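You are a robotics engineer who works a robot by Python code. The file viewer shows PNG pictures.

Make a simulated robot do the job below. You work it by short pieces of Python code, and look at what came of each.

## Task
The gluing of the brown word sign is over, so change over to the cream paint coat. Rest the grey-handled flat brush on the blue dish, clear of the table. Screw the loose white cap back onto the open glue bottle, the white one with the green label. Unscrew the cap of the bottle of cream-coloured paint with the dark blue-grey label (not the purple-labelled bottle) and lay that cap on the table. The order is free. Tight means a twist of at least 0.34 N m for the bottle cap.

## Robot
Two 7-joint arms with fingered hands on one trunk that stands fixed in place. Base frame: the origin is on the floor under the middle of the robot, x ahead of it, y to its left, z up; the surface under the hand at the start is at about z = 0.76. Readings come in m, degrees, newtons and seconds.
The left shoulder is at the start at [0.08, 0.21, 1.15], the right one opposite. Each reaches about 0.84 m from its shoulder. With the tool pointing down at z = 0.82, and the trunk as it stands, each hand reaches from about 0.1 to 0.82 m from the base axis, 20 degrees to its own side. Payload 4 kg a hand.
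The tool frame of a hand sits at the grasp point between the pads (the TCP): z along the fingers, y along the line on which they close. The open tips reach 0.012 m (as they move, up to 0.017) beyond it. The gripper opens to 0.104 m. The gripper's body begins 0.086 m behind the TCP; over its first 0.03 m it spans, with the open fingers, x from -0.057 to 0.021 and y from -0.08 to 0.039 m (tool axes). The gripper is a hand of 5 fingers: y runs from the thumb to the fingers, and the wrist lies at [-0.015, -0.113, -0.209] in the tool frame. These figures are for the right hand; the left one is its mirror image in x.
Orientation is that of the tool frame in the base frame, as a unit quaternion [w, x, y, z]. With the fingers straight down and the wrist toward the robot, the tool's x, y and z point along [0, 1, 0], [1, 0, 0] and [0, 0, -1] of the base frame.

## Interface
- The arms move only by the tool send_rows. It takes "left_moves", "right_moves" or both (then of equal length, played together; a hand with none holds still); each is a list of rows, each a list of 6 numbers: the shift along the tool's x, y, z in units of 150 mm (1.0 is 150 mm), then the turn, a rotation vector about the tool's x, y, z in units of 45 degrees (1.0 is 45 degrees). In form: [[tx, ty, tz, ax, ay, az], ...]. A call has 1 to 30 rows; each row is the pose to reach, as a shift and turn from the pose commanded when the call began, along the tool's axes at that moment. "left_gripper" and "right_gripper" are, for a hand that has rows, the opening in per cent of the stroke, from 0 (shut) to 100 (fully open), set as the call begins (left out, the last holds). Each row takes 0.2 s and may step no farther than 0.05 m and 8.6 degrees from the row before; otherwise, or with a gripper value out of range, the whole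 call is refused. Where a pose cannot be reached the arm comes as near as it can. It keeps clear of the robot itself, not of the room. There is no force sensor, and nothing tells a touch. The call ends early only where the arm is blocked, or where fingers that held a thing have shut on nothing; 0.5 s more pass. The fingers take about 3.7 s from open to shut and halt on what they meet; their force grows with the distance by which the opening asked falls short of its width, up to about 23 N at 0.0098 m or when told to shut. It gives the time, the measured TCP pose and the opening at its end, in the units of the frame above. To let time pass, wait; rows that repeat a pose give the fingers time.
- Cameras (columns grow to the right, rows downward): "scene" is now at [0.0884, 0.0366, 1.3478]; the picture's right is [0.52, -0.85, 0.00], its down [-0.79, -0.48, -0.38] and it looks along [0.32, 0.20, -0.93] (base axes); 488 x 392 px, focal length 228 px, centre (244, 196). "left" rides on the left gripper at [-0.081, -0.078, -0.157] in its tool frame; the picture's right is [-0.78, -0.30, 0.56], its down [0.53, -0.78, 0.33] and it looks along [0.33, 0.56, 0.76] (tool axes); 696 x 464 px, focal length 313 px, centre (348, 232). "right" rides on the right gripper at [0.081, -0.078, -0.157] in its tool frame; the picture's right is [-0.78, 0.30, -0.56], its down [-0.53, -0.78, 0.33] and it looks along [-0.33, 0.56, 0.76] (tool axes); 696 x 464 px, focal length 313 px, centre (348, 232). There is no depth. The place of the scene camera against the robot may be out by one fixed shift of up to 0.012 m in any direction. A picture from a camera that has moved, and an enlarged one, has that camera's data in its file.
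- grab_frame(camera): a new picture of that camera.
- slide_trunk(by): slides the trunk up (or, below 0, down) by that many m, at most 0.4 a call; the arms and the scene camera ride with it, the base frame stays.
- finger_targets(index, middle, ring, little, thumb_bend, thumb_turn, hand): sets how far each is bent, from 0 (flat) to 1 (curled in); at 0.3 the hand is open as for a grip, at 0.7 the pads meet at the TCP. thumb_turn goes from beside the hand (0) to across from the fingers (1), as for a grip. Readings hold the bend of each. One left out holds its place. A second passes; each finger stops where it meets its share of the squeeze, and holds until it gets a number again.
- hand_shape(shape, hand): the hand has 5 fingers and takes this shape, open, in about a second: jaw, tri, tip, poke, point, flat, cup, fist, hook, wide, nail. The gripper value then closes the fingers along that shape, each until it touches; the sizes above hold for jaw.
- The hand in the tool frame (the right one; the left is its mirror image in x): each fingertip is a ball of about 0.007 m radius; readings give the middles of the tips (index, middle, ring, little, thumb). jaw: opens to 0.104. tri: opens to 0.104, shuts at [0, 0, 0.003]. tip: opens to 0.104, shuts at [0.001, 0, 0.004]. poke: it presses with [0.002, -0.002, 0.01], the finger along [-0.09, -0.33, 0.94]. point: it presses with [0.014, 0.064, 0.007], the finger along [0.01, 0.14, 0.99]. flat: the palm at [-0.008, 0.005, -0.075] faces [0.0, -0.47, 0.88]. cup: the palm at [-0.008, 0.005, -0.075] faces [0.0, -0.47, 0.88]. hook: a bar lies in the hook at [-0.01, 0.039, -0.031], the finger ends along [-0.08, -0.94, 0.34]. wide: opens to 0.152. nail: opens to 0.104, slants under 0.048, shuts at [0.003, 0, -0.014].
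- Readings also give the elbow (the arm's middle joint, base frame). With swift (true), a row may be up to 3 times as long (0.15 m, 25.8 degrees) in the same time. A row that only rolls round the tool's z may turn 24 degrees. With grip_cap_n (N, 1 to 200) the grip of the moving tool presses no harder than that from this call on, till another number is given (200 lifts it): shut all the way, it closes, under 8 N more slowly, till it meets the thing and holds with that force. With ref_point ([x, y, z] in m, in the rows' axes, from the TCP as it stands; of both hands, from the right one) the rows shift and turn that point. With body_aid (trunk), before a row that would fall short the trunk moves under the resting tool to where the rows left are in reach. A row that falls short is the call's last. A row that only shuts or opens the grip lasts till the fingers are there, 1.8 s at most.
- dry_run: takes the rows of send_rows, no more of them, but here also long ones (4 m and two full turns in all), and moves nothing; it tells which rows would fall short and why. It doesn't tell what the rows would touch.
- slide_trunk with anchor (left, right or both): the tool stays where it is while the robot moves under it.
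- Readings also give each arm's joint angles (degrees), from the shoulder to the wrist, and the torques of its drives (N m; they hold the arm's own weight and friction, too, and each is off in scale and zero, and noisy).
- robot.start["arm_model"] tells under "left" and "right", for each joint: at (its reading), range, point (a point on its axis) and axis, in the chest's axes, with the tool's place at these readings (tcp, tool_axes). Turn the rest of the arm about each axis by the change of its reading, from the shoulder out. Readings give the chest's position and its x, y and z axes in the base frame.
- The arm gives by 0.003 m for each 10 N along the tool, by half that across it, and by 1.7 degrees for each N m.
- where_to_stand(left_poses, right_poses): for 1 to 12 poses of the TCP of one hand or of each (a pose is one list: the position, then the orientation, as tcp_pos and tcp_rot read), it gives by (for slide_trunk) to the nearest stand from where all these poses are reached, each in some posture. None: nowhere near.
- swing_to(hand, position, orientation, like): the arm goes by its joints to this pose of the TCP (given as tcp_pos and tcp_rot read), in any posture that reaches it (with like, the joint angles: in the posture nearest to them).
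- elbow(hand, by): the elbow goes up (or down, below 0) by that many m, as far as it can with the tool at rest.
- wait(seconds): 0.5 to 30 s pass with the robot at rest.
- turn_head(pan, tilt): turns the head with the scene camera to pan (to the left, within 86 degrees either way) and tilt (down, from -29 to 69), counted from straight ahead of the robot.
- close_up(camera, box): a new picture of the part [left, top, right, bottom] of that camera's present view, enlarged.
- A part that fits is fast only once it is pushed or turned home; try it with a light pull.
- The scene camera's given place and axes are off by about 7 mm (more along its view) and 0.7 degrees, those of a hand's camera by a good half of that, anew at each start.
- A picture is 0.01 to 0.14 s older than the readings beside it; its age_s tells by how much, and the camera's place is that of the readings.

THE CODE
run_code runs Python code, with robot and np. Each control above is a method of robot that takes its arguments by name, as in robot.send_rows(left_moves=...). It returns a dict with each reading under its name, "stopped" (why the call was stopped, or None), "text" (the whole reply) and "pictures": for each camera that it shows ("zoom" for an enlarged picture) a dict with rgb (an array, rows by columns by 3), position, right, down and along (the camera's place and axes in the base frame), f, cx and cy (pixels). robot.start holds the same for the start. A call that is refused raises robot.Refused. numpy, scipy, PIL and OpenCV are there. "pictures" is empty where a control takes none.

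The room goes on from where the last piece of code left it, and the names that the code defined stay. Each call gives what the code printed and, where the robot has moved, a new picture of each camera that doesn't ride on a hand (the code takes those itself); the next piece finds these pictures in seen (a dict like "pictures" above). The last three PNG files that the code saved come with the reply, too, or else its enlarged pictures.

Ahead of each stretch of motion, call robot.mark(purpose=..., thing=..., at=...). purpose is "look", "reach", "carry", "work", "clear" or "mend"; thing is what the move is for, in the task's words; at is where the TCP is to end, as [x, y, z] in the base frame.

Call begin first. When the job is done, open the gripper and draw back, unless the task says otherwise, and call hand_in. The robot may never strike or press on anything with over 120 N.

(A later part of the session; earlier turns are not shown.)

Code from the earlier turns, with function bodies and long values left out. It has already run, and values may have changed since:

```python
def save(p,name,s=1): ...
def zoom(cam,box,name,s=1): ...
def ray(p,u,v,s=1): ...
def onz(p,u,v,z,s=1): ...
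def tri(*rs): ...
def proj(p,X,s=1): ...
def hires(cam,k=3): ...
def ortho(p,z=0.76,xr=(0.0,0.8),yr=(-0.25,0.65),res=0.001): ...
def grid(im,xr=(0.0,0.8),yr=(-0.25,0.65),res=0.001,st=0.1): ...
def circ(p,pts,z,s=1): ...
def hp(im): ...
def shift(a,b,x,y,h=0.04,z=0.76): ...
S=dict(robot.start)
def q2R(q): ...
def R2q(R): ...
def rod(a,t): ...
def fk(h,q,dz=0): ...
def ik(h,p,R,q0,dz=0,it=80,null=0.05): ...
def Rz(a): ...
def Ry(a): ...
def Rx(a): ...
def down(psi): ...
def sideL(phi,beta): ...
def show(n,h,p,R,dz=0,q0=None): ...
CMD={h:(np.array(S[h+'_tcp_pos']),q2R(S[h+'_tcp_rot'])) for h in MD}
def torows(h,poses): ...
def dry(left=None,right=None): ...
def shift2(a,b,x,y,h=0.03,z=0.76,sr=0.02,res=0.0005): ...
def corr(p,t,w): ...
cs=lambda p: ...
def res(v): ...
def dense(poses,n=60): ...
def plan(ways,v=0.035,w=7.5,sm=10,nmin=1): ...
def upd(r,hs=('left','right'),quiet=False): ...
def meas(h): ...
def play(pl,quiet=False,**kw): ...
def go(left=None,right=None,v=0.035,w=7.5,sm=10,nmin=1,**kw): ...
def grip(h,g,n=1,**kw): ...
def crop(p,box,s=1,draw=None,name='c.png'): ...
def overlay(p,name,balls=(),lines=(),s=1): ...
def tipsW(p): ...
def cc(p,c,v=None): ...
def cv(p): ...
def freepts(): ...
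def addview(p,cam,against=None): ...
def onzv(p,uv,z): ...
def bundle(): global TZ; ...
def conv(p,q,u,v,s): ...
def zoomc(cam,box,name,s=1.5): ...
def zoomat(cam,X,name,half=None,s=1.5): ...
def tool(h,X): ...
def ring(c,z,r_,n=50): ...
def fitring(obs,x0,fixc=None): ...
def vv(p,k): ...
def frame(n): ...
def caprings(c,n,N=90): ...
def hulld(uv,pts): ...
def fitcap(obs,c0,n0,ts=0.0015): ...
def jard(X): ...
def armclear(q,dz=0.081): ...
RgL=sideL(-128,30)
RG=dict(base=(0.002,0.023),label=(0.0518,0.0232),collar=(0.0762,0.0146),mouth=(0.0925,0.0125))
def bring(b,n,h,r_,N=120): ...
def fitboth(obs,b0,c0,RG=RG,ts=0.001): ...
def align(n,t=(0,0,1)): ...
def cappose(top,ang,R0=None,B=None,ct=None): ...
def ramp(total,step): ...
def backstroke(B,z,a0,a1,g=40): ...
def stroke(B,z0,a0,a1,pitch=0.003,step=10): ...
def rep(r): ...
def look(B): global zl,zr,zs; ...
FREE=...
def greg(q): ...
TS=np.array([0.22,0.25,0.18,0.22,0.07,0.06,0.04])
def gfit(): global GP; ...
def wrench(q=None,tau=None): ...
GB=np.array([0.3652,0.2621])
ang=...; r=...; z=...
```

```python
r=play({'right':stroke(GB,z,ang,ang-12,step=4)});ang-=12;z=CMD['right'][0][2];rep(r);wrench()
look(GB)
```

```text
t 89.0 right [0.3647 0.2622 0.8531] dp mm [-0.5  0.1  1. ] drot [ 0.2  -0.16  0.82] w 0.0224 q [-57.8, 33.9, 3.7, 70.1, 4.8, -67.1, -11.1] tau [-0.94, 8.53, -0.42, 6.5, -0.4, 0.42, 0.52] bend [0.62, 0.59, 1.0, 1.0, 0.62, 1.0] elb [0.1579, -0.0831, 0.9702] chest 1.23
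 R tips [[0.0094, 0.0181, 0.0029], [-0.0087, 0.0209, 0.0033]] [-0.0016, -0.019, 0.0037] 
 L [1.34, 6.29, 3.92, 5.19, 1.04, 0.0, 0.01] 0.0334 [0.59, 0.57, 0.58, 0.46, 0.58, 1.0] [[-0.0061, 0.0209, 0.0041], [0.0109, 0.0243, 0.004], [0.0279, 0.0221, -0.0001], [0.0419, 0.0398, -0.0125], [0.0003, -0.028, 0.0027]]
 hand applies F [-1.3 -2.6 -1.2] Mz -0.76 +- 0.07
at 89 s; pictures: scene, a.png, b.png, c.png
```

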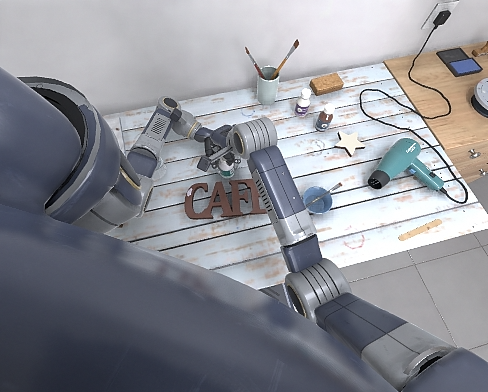

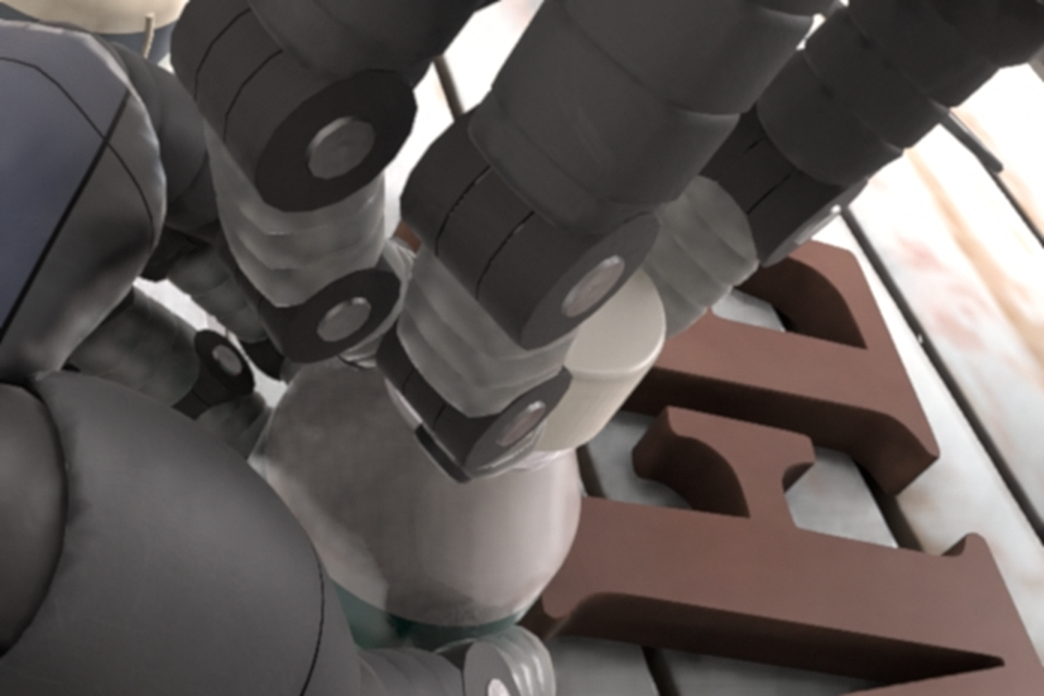

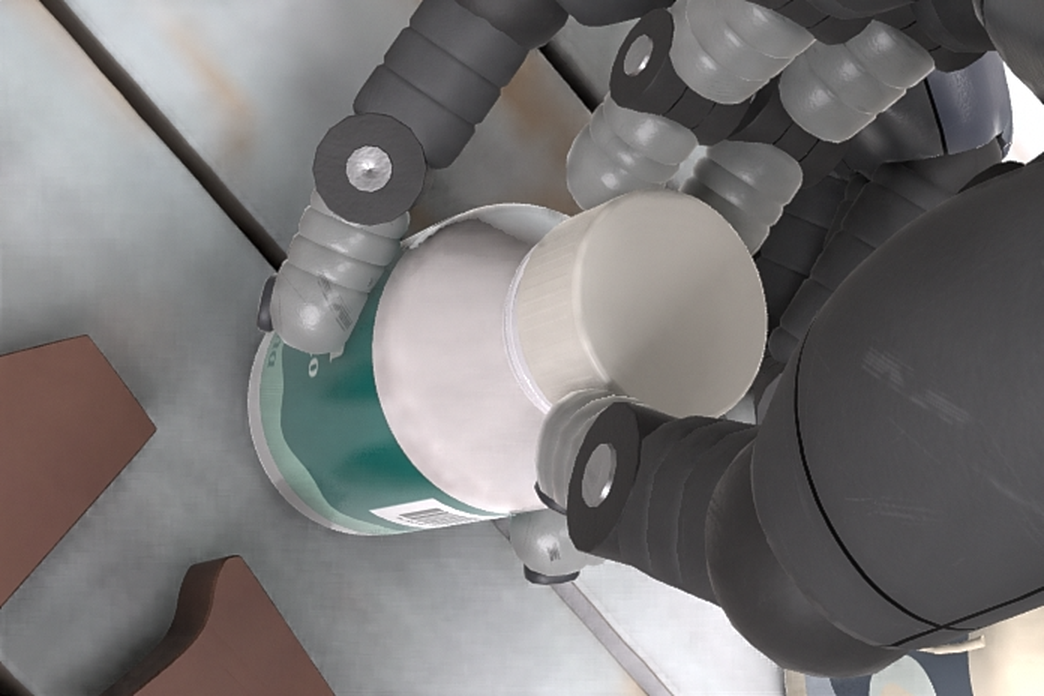

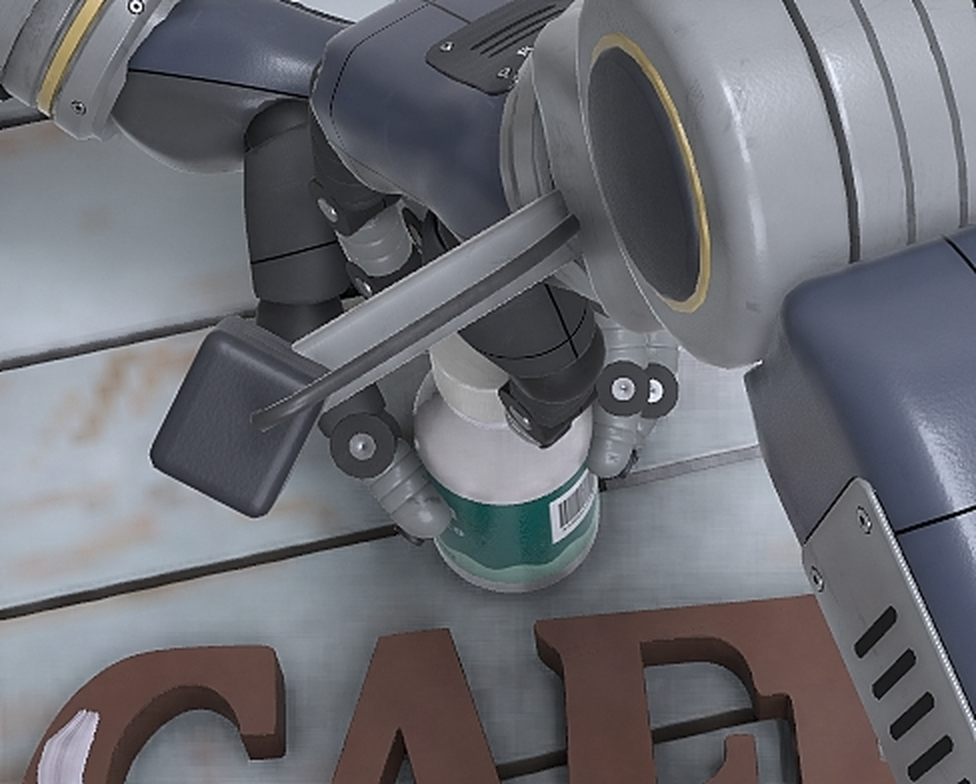

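```python
robot.mark(purpose='clear',thing='loose white cap',at=[*GB,0.89])
r=grip('right',42);wrench();FREE.append((S['right_joint angles'],S['right_joint torques']))
PB=np.array([0.4802,0.2115])
RpL=sideL(-122,27);fwp=np.array([np.cos(np.radians(-122)),np.sin(np.radians(-122)),0])
pp=np.array([*PB,0.8052])-fwp*0.001
OFFL=np.array([0.0006,0.0016,-0.0022])
dry(left=[([0.408,0.316,0.843],RgL),([0.52,0.275,0.843],RpL),(pp+OFFL,RpL)]+[(pp+OFFL,RpL)]*5,right=[([*GB,0.89],down(64)),([*PB,0.89],down(-15)),([*PB,0.852],down(-15))]+[([*PB,0.852],down(a)) for a in (50,100,110,115,120)])
look(GB)
```

```text
t 90.5 right [0.3644 0.2623 0.8523] dp mm [-0.8  0.2  0.1] drot [ 0.22 -0.05 -0.02] w 0.0455 q [-58.0, 33.9, 3.7, 70.1, 4.1, -67.2, -10.2] tau [-1.2, 10.28, -1.24, 7.07, 0.1, 0.89, 0.03] bend [0.54, 0.53, 0.96, 0.97, 0.52, 1.0] elb [0.1579, -0.0831, 0.9702] chest 1.2299
 hand applies F [-0.5 -0.7  0.4] Mz -0.02 +- 0.07
left hand would fall short: row 2 (row 2: joint 4 at its end (1 is at the shoulder); short by 0.017 m and 1.0 degrees; another posture of the arm reaches the last pose; with body_aid the robot looks for a place from which the rows are in reach)
left fingertips at the last pose, as now bent (base frame): [[0.495, 0.195, 0.809], [0.501, 0.201, 0.794], [0.504, 0.212, 0.78], [0.53, 0.216, 0.773], [0.455, 0.223, 0.806]]
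right fingertips at the last pose, as now bent (base frame): [[0.458, 0.231, 0.849], [0.472, 0.24, 0.848], [0.506, 0.216, 0.909], [0.516, 0.221, 0.915], [0.495, 0.185, 0.849]]
at 90 s; pictures: scene, a.png, b.png, c.png
```

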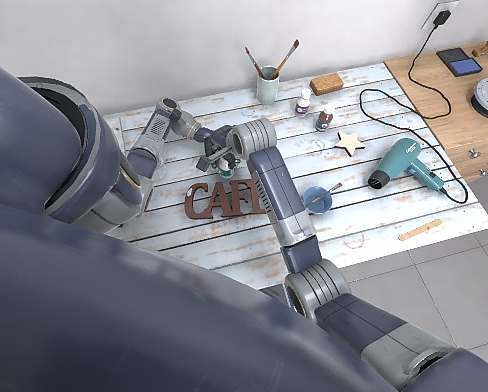

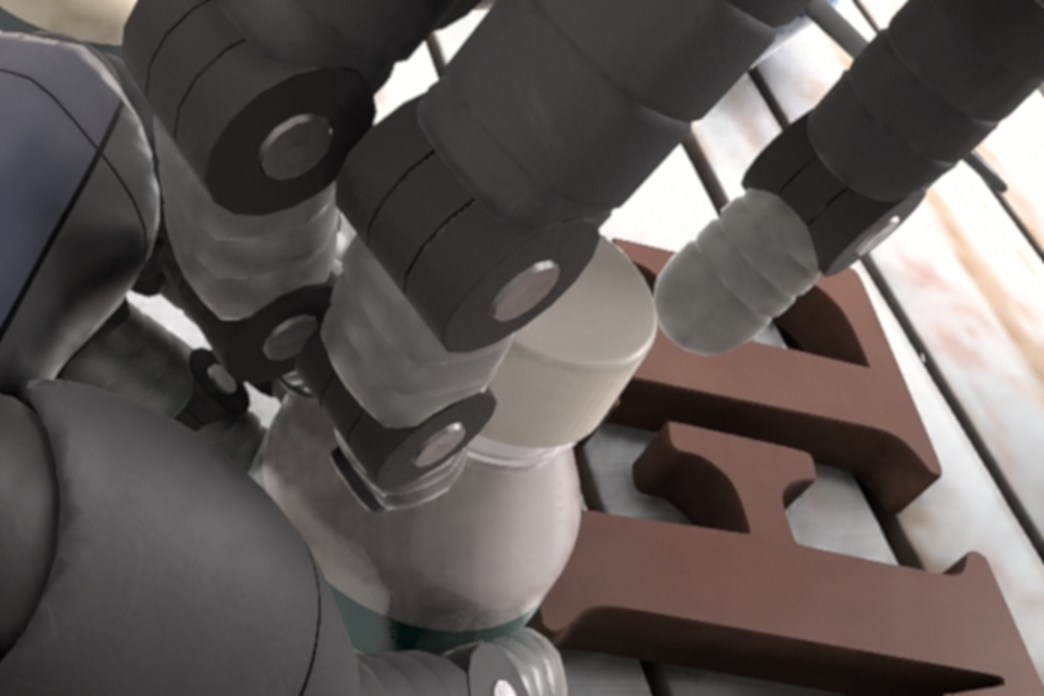

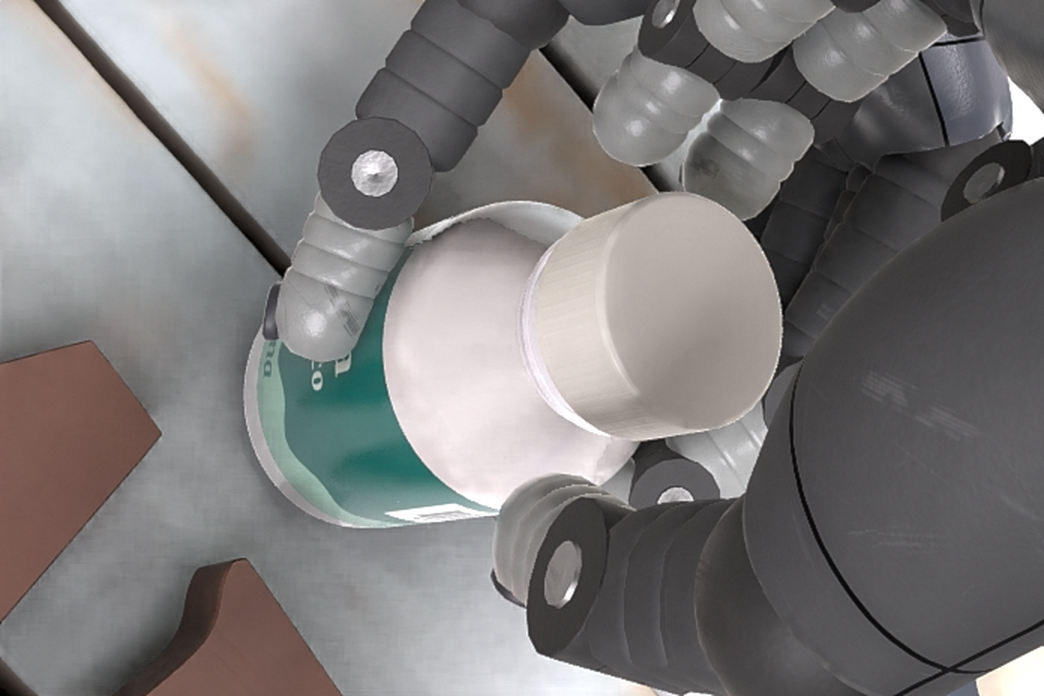

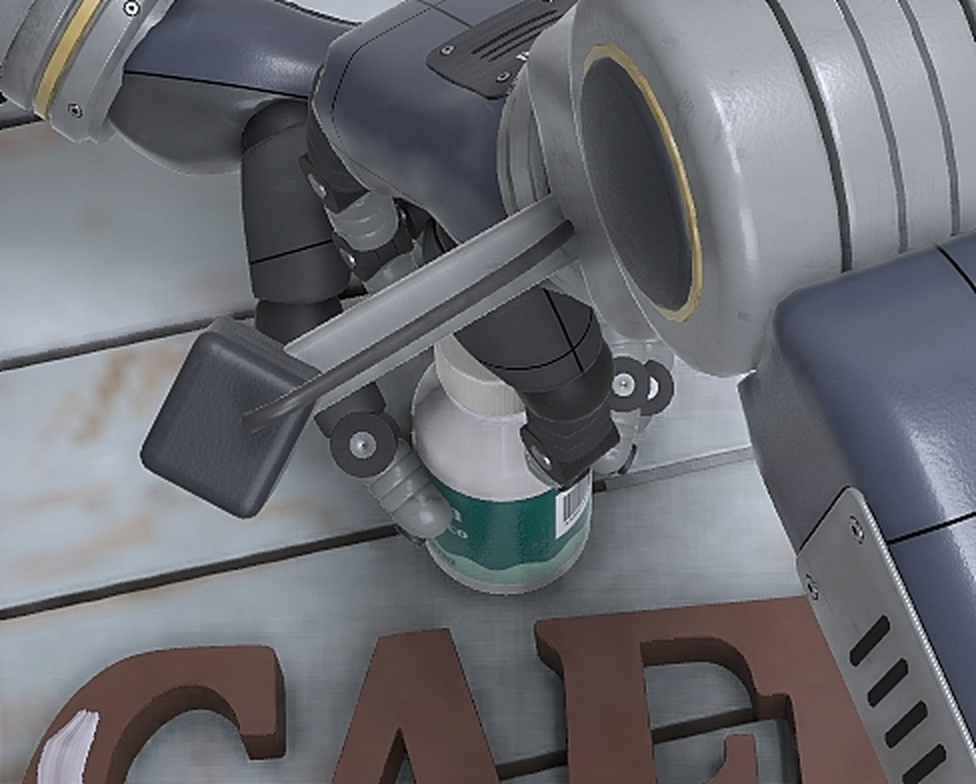

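```python
RpL=sideL(-119,28);fwp=np.array([np.cos(np.radians(-119)),np.sin(np.radians(-119)),0])
pp=np.array([*PB,0.8052])-fwp*0.001
Rpre=sideL(-114,29)
ways=dict(left=[([0.405,0.316,0.838],sideL(-122,30)),([0.495,0.285,0.838],sideL(-108,30)),(pp+OFFL-Rpre[:,2]*0.042,Rpre)],
          right=[([*GB,0.90],down(58)),([0.46,0.22,0.90],down(5)),([*PB,0.885],down(-8))])
pl=plan(ways,v=0.025,sm=8);print(len(pl['left']))
# fingertip clearance to both bottles on the way
tipsL=np.array([[-0.0055,0.0423,0.0032],[0.0106,0.0413,0.0042],[0.0268,0.0424,0.0002],[0.042,0.0438,-0.0128],[0.0001,-0.043,0.0021],[0,-0.052,-0.015],[0,-0.05,-0.05]])
for (p_,R_),(p2,R2) in zip(pl['left'],pl['right']):
    X=p_-OFFL+tipsL@R_.T
    print([round(float(np.linalg.norm(X[:,:2]-B,axis=1).min()-0.031),3) for B in (GB,PB)],'cam dist',round(float(np.linalg.norm(p_+R_@[-0.086,-0.086,-0.168]-p2-R2@[0.086,-0.086,-0.168])),3),p2)
d=dry(left=pl['left']+[(pp+OFFL,RpL)],right=pl['right']+[([*PB,0.852],down(-10))])
print(np.linalg.norm(pp+RpL@[-0.086,-0.086,-0.168]-np.array([*PB,0.852])-down(-10)@[0.086,-0.086,-0.168]))
```

```text
13
[0.01, 0.045] cam dist 0.221 [0.3652 0.2621 0.8605]
[0.019, 0.048] cam dist 0.238 [0.3652 0.2621 0.8758]
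[0.033, 0.051] cam dist 0.255 [0.3657 0.2619 0.8909]
[0.038, 0.048] cam dist 0.254 [0.3756 0.2575 0.8991]
[0.036, 0.042] cam dist 0.241 [0.3886 0.2517 0.8999]
[0.037, 0.036] cam dist 0.226 [0.4017 0.2459 0.9   ]
[0.039, 0.033] cam dist 0.21 [0.4149 0.24   0.9   ]
[0.044, 0.033] cam dist 0.194 [0.428  0.2342 0.9   ]
[0.05, 0.036] cam dist 0.177 [0.4412 0.2284 0.8999]
[0.058, 0.04] cam dist 0.16 [0.4542 0.2226 0.8994]
[0.06, 0.035] cam dist 0.14 [0.4665 0.2173 0.8952]
[0.059, 0.025] cam dist 0.123 [0.4756 0.2134 0.8884]
[0.059, 0.022] cam dist 0.114 [0.4802 0.2115 0.885 ]
every row is in reach
left fingertips at the last pose, as now bent (base frame): [[0.496, 0.196, 0.809], [0.502, 0.202, 0.794], [0.504, 0.213, 0.781], [0.53, 0.219, 0.774], [0.454, 0.222, 0.806]]
right fingertips at the last pose, as now bent (base frame): [[0.51, 0.215, 0.849], [0.507, 0.198, 0.848], [0.468, 0.188, 0.909], [0.465, 0.177, 0.915], [0.45, 0.216, 0.849]]
0.08508411702069796
at 90 s; pictures: scene
```

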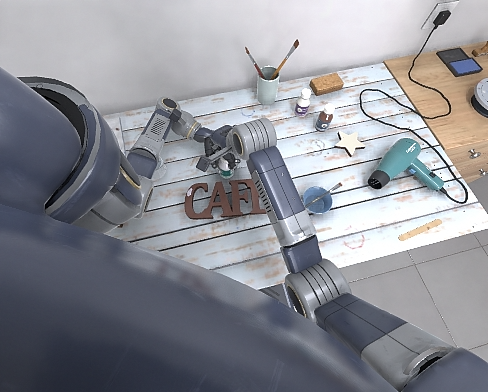

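```python
robot.mark(purpose='clear',thing='glue bottle',at=[0.405,0.316,0.838])
r=grip('left',68)
robot.mark(purpose='reach',thing='bottle of cream-coloured paint',at=list(pp))
r=play(pl);wrench();FREE.append((S['right_joint angles'],S['right_joint torques']))
zl=zoomat('left',[*PB,0.82],'a',half=130);zr=zoomat('right',[*PB,0.82],'b',half=110);zs=zoomat('scene',[0.42,0.235,0.82],'c',s=2)
print(tool('left',[*PB,0.805]))
```

```text
t 92.2 left [0.3664 0.2582 0.8037] dp mm [-0.2 -2.   2.3] drot [-0.15 -0.    0.02] w 0.07 q [65.6, 30.7, -49.2, 50.2, 84.5, -104.1, -48.1] tau [-0.12, 6.14, 2.3, 4.61, 1.06, -0.4, -0.17] bend [0.43, 0.43, 0.43, 0.4, 0.43, 0.99] elb [0.1247, 0.3471, 0.9664] chest 1.2299
t 95.3 left [0.4962 0.246  0.825 ] dp mm [-0.  -1.5  1.6] drot [ 0.11 -0.08  0.26] w 0.0701 q [47.3, 41.2, -40.5, 35.7, 93.1, -88.6, -38.4] tau [0.17, 8.04, 3.06, 5.09, 1.11, -0.43, -0.15] bend [0.43, 0.43, 0.43, 0.43, 0.43, 0.99] elb [0.1961, 0.3553, 0.996] chest 1.2298
t 95.3 right [0.4804 0.2102 0.8858] dp mm [ 0.2 -1.3  0.8] drot [ 0.08 -0.09 -0.03] w 0.0455 q [-60.1, 49.7, 9.1, 51.3, -39.1, -81.6, 60.4] tau [-1.4, 11.97, -2.53, 6.46, -1.24, 0.63, 0.05] bend [0.54, 0.53, 0.95, 0.97, 0.52, 1.0] elb [0.1858, -0.0217, 1.0202] chest 1.2298
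 hand applies F [0.8 0.7 0.3] Mz -0.01 +- 0.06
[-0.001  -0.0008  0.0429]
at 95 s; pictures: scene, a.png, b.png, c.png
```

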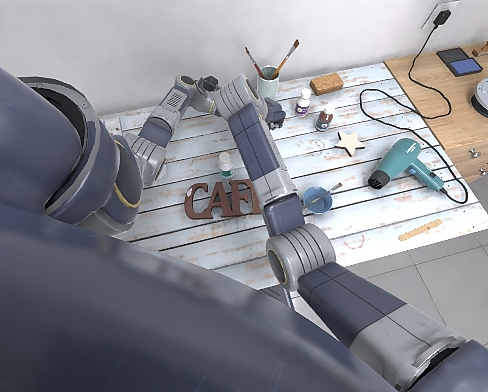

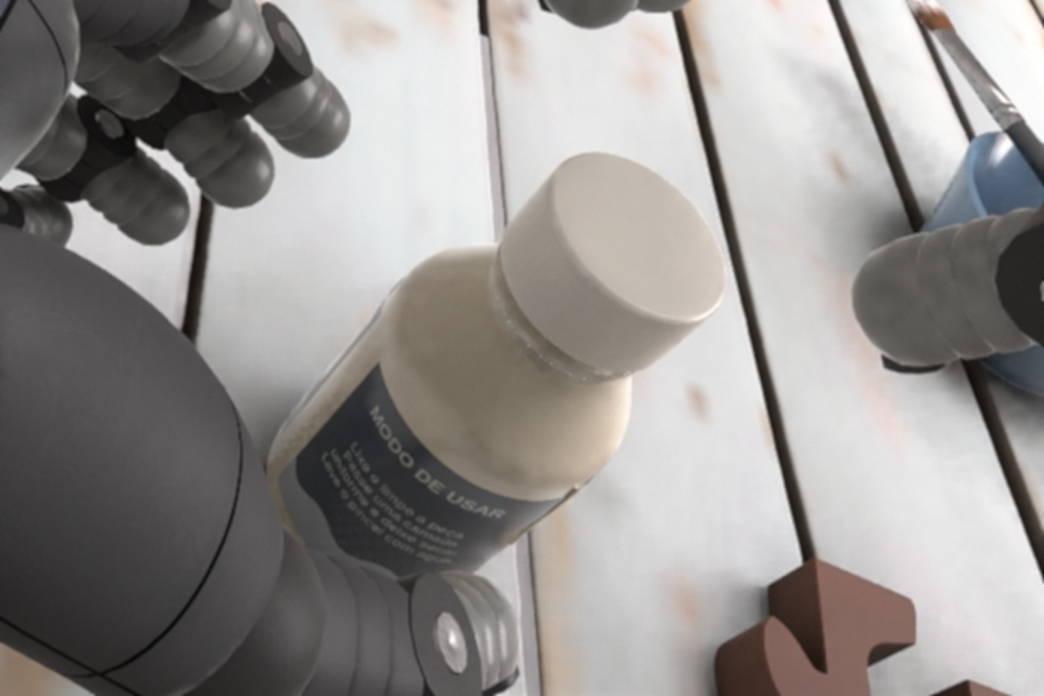

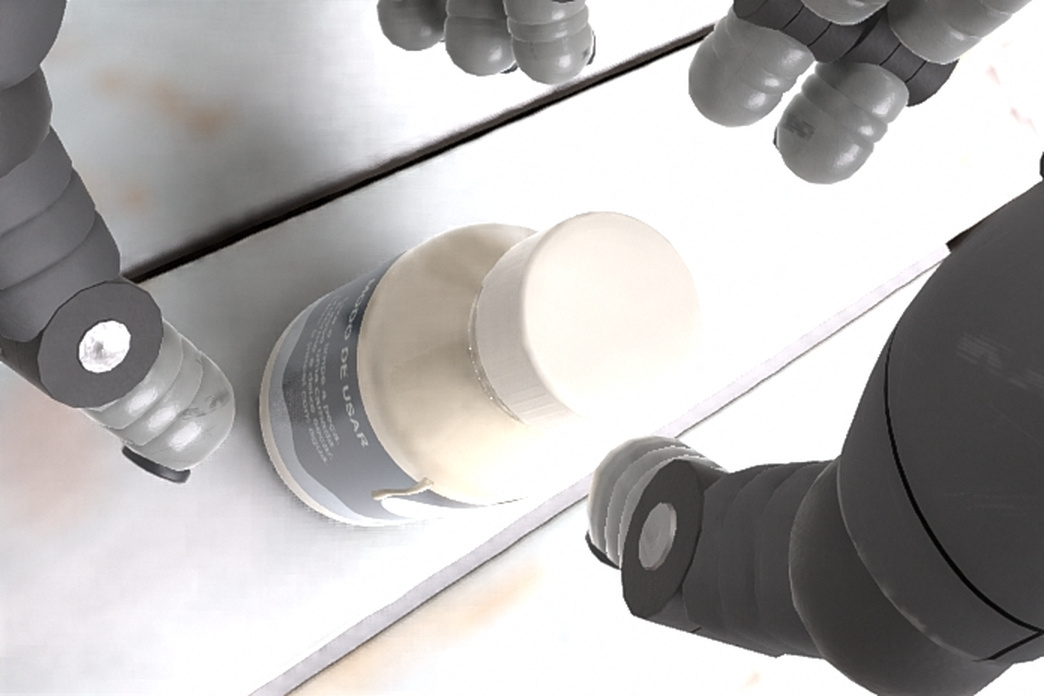

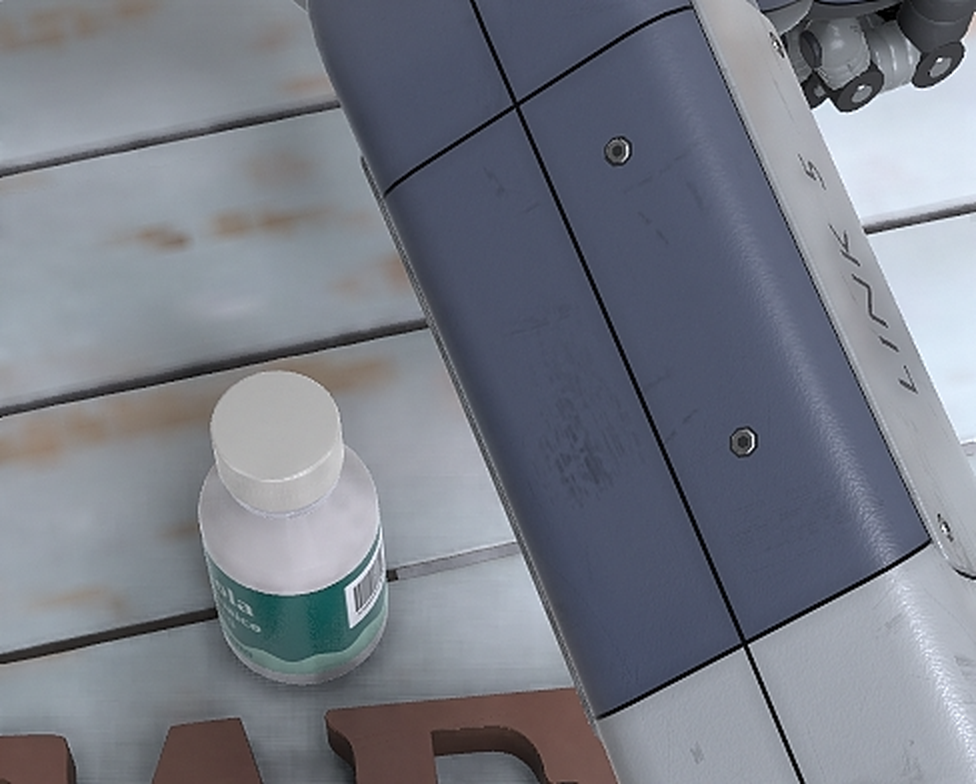

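```python
obs=[(zl,1.5,dict(label=[(381,370),(400,420),(445,470),(490,492),(535,501)],cap=[(497,255),(510,222),(560,165),(598,152),(660,175),(708,228),(727,282),(712,315),(650,365),(606,375),(520,305),(560,350)])),
 (zr,1.5,dict(base=[(258,405),(275,340),(285,485),(355,527)],label=[(395,260),(368,305),(357,360),(372,425),(410,476)],cap=[(602,211),(655,232),(698,305),(475,328),(488,272),(545,230),(495,390)]))]
b,nb,c,nc,off=fitboth(obs,np.array([*PB,0.7598]),np.array([*PB,0.847]))
if np.linalg.norm(c[:2]-PB)<0.003:
    PB=(c[:2]+b[:2]+PB)/3;pp=np.array([*PB,0.8052])-fwp*0.001
    r=go(left=[(pp+OFFL,RpL)],v=0.018);print(tool('left',[*PB,0.805]))
    if np.linalg.norm(tool('left',[*PB,0.805]))<0.004:
        r=grip('left',0,4,grip_cap_n=200);print(r['left_fingertips'])
zl=zoomat('left',[*PB,0.83],'a',half=130);zr=zoomat('right',[*PB,0.82],'b',half=110)
```

```text
rms 1.3665114707213926 offs [-0.  -0.   0.6 -0.2  1.1 -0.6  0.2 -1.1]
base [0.4792 0.2135 0.7598] lean deg [ 0.602  -0.4484] mouth [0.4801 0.2128 0.8514] 
cap [0.4796 0.2133 0.8479] lean [-1.0325  0.441 ] in tool [ 0.0029 -0.0013  0.0379] cap top above base 0.09548273125075162 off axis [-0.0005  0.0005  0.    ]
t 96.5 left [0.4791 0.213  0.8049] dp mm [-1.6 -2.3  1.9] drot [-0.07 -0.23 -0.19] w 0.0701 q [43.4, 40.4, -43.2, 32.0, 95.3, -88.9, -42.7] tau [0.13, 8.2, 2.75, 4.67, 1.05, -0.39, -0.18] bend [0.43, 0.43, 0.43, 0.43, 0.43, 0.99] elb [0.2056, 0.3454, 0.9935] chest 1.231
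[-0.      0.0006 -0.0001]
t 98.9 left [0.4793 0.2133 0.8051] dp mm [-1.4 -2.   2.1] drot [-0.16 -0.28 -0.14] w 0.0332 q [43.5, 40.4, -43.1, 32.1, 95.3, -88.9, -42.8] tau [-0.16, 7.93, 2.79, 4.61, 1.0, -0.42, -0.11] bend [0.56, 0.56, 0.59, 0.61, 0.55, 1.0] elb [0.2056, 0.3454, 0.9935] chest 1.2309
[[-0.0063, 0.0247, 0.004], [0.0104, 0.0249, 0.0035], [0.0271, 0.021, -0.0002], [0.0432, 0.0209, -0.0128], [-0.0014, -0.028, 0.0028]]
at 99 s; pictures: scene, a.png, b.png
```

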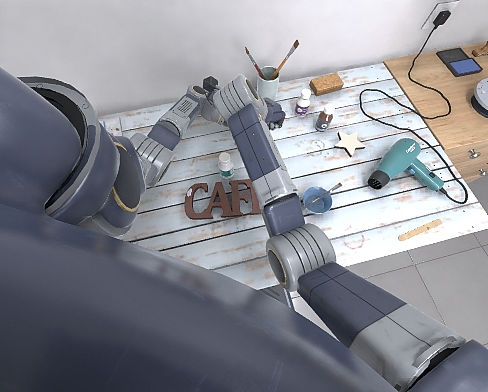

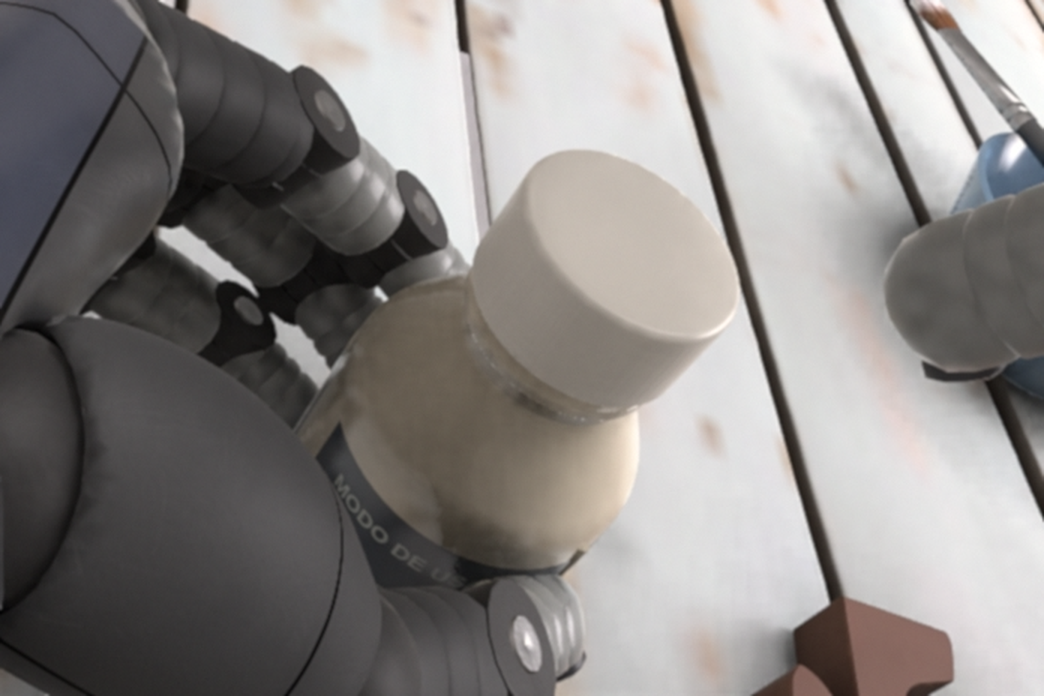

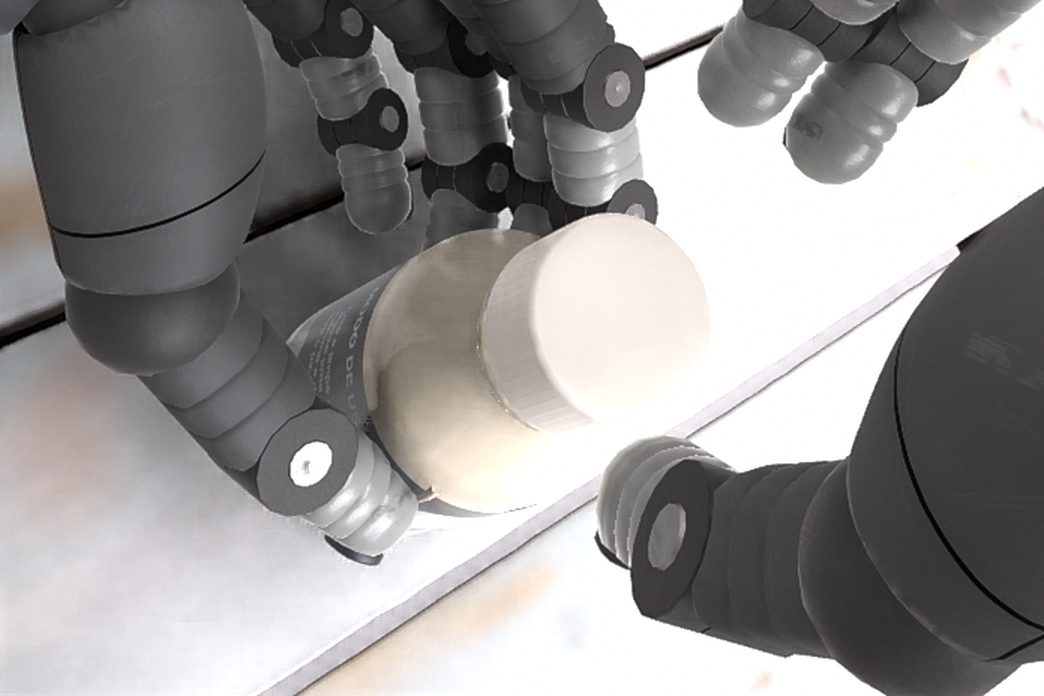

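```python
obs=[(zl,1.5,dict(label=[(340,428),(365,480),(410,527),(460,557),(510,570)],cap=[(470,275),(484,236),(532,168),(580,149),(650,172),(712,228),(740,290),(724,330),(660,396),(610,408),(497,335),(550,384)])),
 (zr,1.5,dict(base=[(287,343),(305,320)],label=[(398,270),(373,310),(362,365),(377,430),(415,483)],cap=[(612,212),(665,233),(709,305),(482,332),(496,274),(555,231),(503,393),(555,433)]))]
b,nb,c,nc,off=fitboth(obs,np.array([*PB,0.7598]),np.array([*PB,0.847]))
for (p_,s,_),nm,o_ in zip(obs,'abc',off): overlay(p_,nm+'.png',lines=caprings(c+o_,-nc)+[bring(b+o_,nb,*RG[k]) for k in ('base','label')],s=s)
```

```text
rms 0.9411710020152158 offs [-0.   0.  -0.2 -0.8  1.1  0.2  0.8 -0.2]
base [0.4766 0.2135 0.7602] lean deg [ 0.9377 -0.1407] mouth [0.4781 0.2133 0.8518] 
cap [0.478  0.2137 0.8488] lean [ 0.7925 -1.4124] in tool [ 0.0028 -0.0029  0.0372] cap top above base 0.09590736335605443 off axis [-0.      0.0004  0.    ]
at 99 s; pictures: a.png, b.png
```

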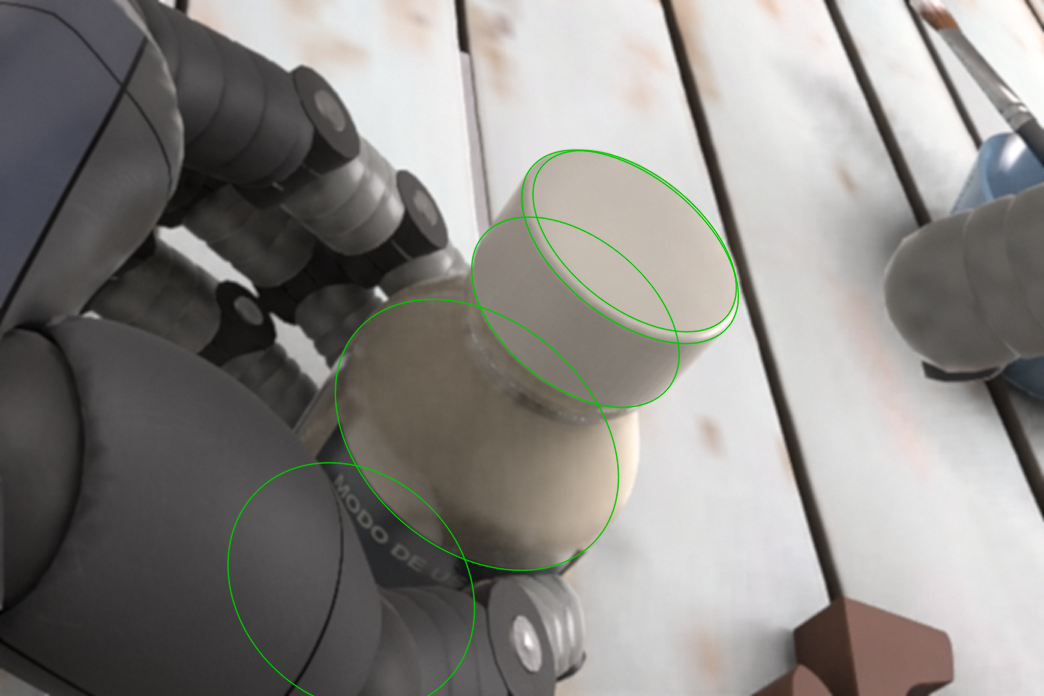

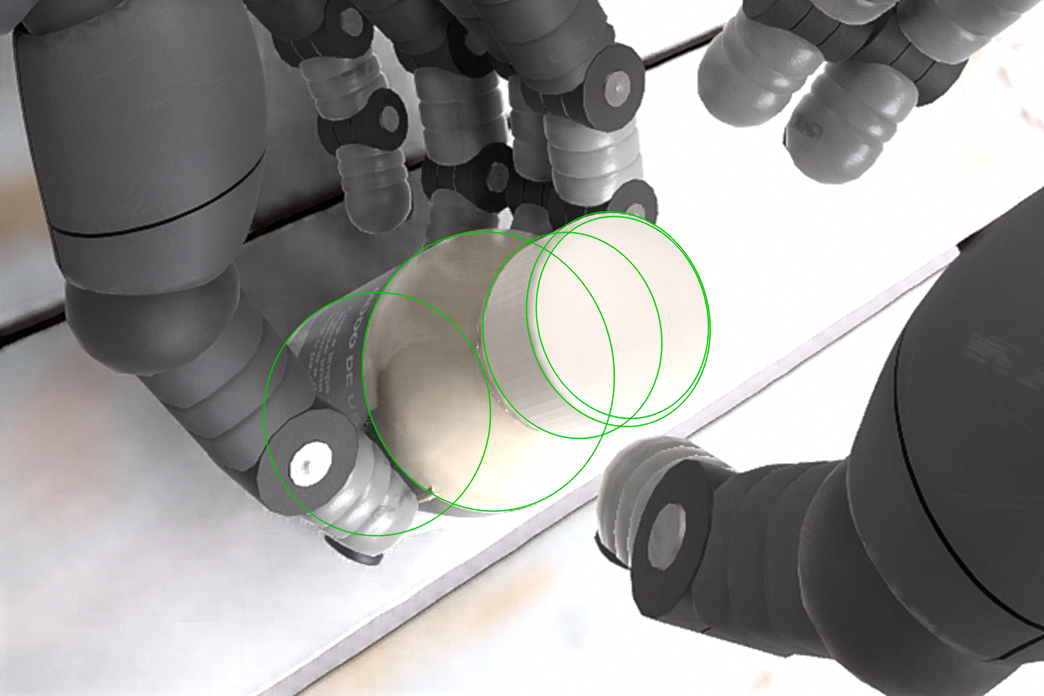

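```python
gfit()
PB=np.array([0.478,0.2138])
robot.mark(purpose='reach',thing='cap of the cream paint bottle',at=[*PB,0.8525])
r=go(right=[([*PB,0.872],down(-10)),([*PB,0.8525],down(-10))],v=0.014);wrench()
r=grip('right',0,3,grip_cap_n=200);rep(r);wrench()
z0=zoomat('left',[*PB,0.83],'c',half=130)
robot.mark(purpose='work',thing='cap of the cream paint bottle',at=[*PB,0.8535])
r=play({'right':stroke(PB,0.8525,-10,15,step=5)});rep(r);wrench()
zl=zoomat('left',[*PB,0.83],'a',half=130);zr=zoomat('right',[*PB,0.82],'b',half=110)
```

```text
gfit rms 1.1497459907237122
t 100.3 right [0.478  0.2144 0.853 ] dp mm [0.  0.6 0.5] drot [0.01 0.16 0.18] w 0.0455 q [-60.1, 49.3, 8.7, 45.5, -40.1, -78.1, 66.0] tau [-1.34, 11.87, -2.18, 7.03, -1.21, 0.47, 0.01] bend [0.54, 0.53, 0.95, 0.97, 0.52, 1.0] elb [0.1842, -0.0221, 1.0205] chest 1.231
 hand applies F [0.4 0.2 0.5] Mz 0.05 +- 0.06
t 102.6 right [0.478  0.2145 0.8532] dp mm [0.  0.7 0.7] drot [0.   0.   0.18] w 0.0261 q [-60.1, 49.3, 8.7, 45.5, -40.1, -78.1, 66.0] tau [-1.21, 11.89, -2.26, 6.68, -1.19, 0.47, 0.01] bend [0.61, 0.6, 1.0, 1.0, 0.6, 1.0] elb [0.1842, -0.0221, 1.0205] chest 1.2309
 R tips [[0.0087, 0.0195, 0.0045], [-0.0093, 0.0201, 0.0042]] [-0.0006, -0.0187, 0.0019] 
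 L [-0.27, 7.4, 2.95, 4.5, 1.02, -0.31, -0.16] 0.0328 [0.57, 0.56, 0.59, 0.61, 0.55, 1.0] [[-0.0063, 0.0247, 0.004], [0.0104, 0.0249, 0.0035], [0.0271, 0.021, -0.0002], [0.0432, 0.0209, -0.0128], [0.0003, -0.028, 0.0029]]
 hand applies F [0.6 0.3 0.1] Mz 0.04 +- 0.06
t 104.3 right [0.4787 0.2132 0.8537] dp mm [ 0.7 -0.6  1. ] drot [ 0.13 -0.39 -0.37] w 0.024 q [-56.7, 41.5, 7.9, 58.5, -27.4, -69.1, 37.6] tau [-2.5, 11.5, -2.59, 6.91, -0.37, 0.9, -0.24] bend [0.59, 0.62, 1.0, 1.0, 0.61, 0.99] elb [0.1777, -0.0576, 0.9924] chest 1.2309
 R tips [[0.008, 0.0212, 0.004], [-0.01, 0.018, 0.0029]] [0.006, -0.0184, 0.0019] 
 L [-0.31, 7.26, 2.24, 5.18, 0.9, -0.32, -0.18] 0.0318 [0.57, 0.57, 0.6, 0.61, 0.55, 1.0] [[-0.0068, 0.024, 0.0036], [0.0113, 0.0242, 0.0035], [0.027, 0.02, 0.0001], [0.0432, 0.0209, -0.0128], [-0.0011, -0.0293, 0.0021]]
 hand applies F [-1.5  0.7  0.7] Mz 0.35 +- 0.06
at 104 s; pictures: scene, c.png, a.png, b.png
```

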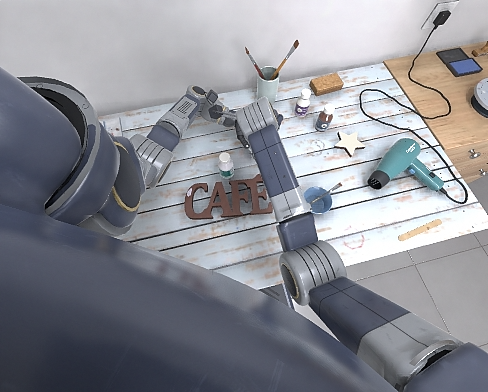

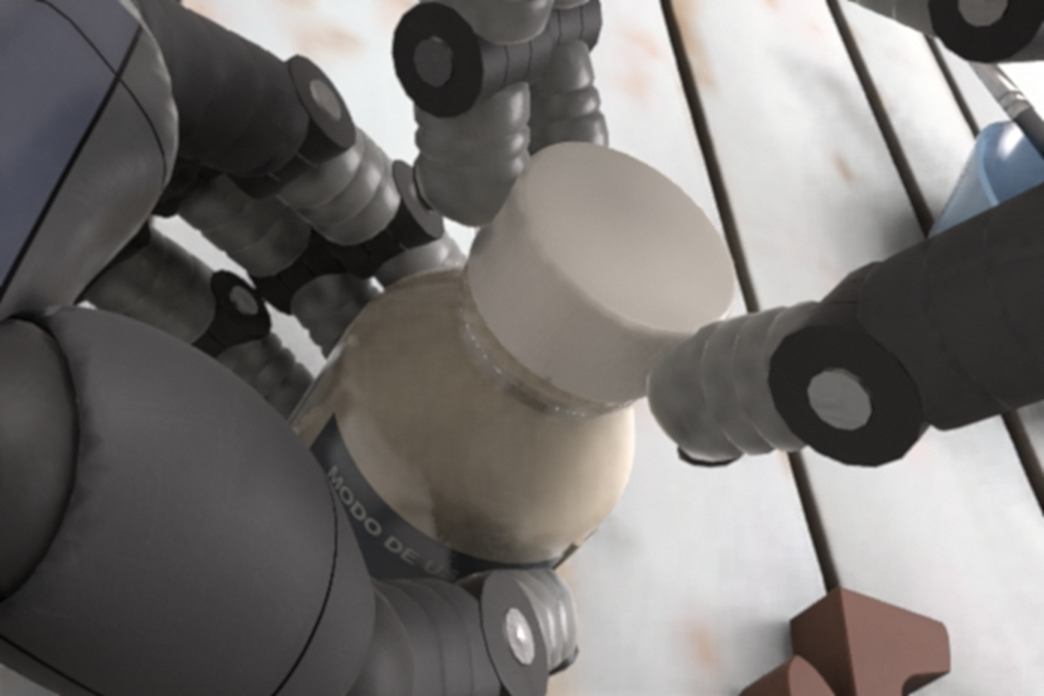

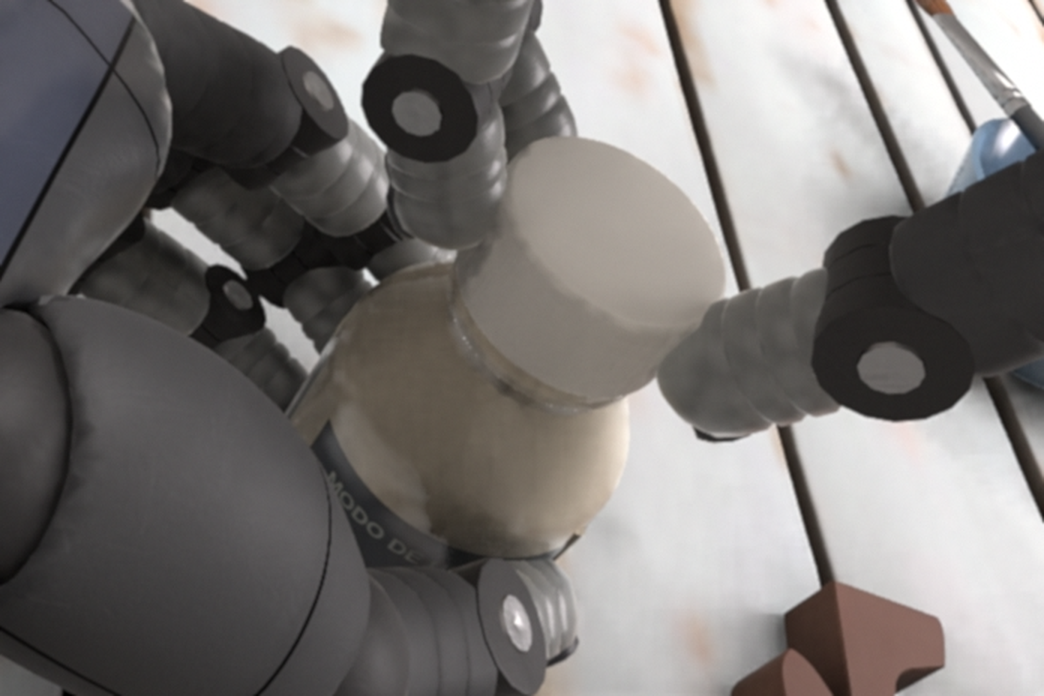

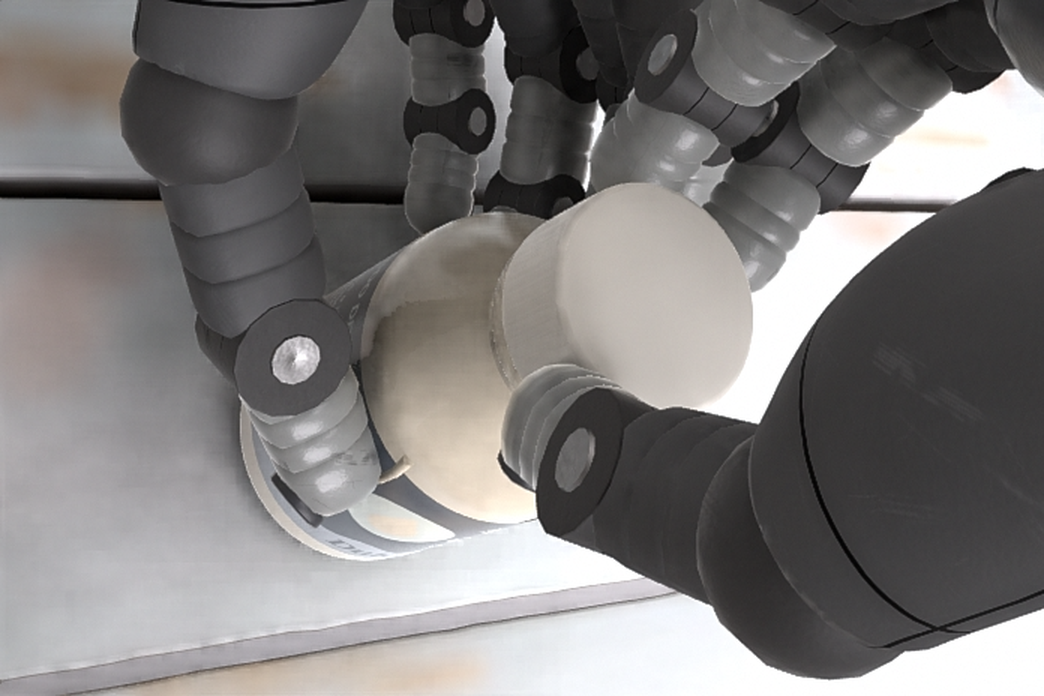

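```python
r=play({'right':stroke(PB,CMD['right'][0][2],15,35,step=5)});rep(r);wrench()
zl=zoomat('left',[*PB,0.83],'a',half=130);zr=zoomat('right',[*PB,0.82],'b',half=110)
```

```text
t 105.8 right [0.4779 0.2143 0.8539] dp mm [-0.1  0.5  1. ] drot [ 0.51 -0.01  0.23] w 0.0232 q [-52.0, 39.2, 7.4, 62.1, -11.3, -64.3, 11.1] tau [0.45, 10.15, -0.82, 7.62, -1.0, 0.42, -0.18] bend [0.63, 0.59, 1.0, 1.0, 0.59, 1.0] elb [0.1847, -0.0723, 0.985] chest 1.2309
 R tips [[0.0088, 0.0168, 0.0028], [-0.0069, 0.0218, 0.0039]] [-0.0098, -0.0181, 0.0018] 
 L [1.0, 8.55, 2.93, 3.73, 0.79, -0.23, -0.33] 0.0315 [0.56, 0.57, 0.6, 0.61, 0.55, 1.0] [[-0.0065, 0.025, 0.0042], [0.0113, 0.0242, 0.0035], [0.0283, 0.0194, 0.0003], [0.0432, 0.0209, -0.0128], [-0.0019, -0.0278, 0.0031]]
 hand applies F [-0.4 -5.   1.5] Mz 0.06 +- 0.07
at 106 s; pictures: scene, a.png, b.png
```

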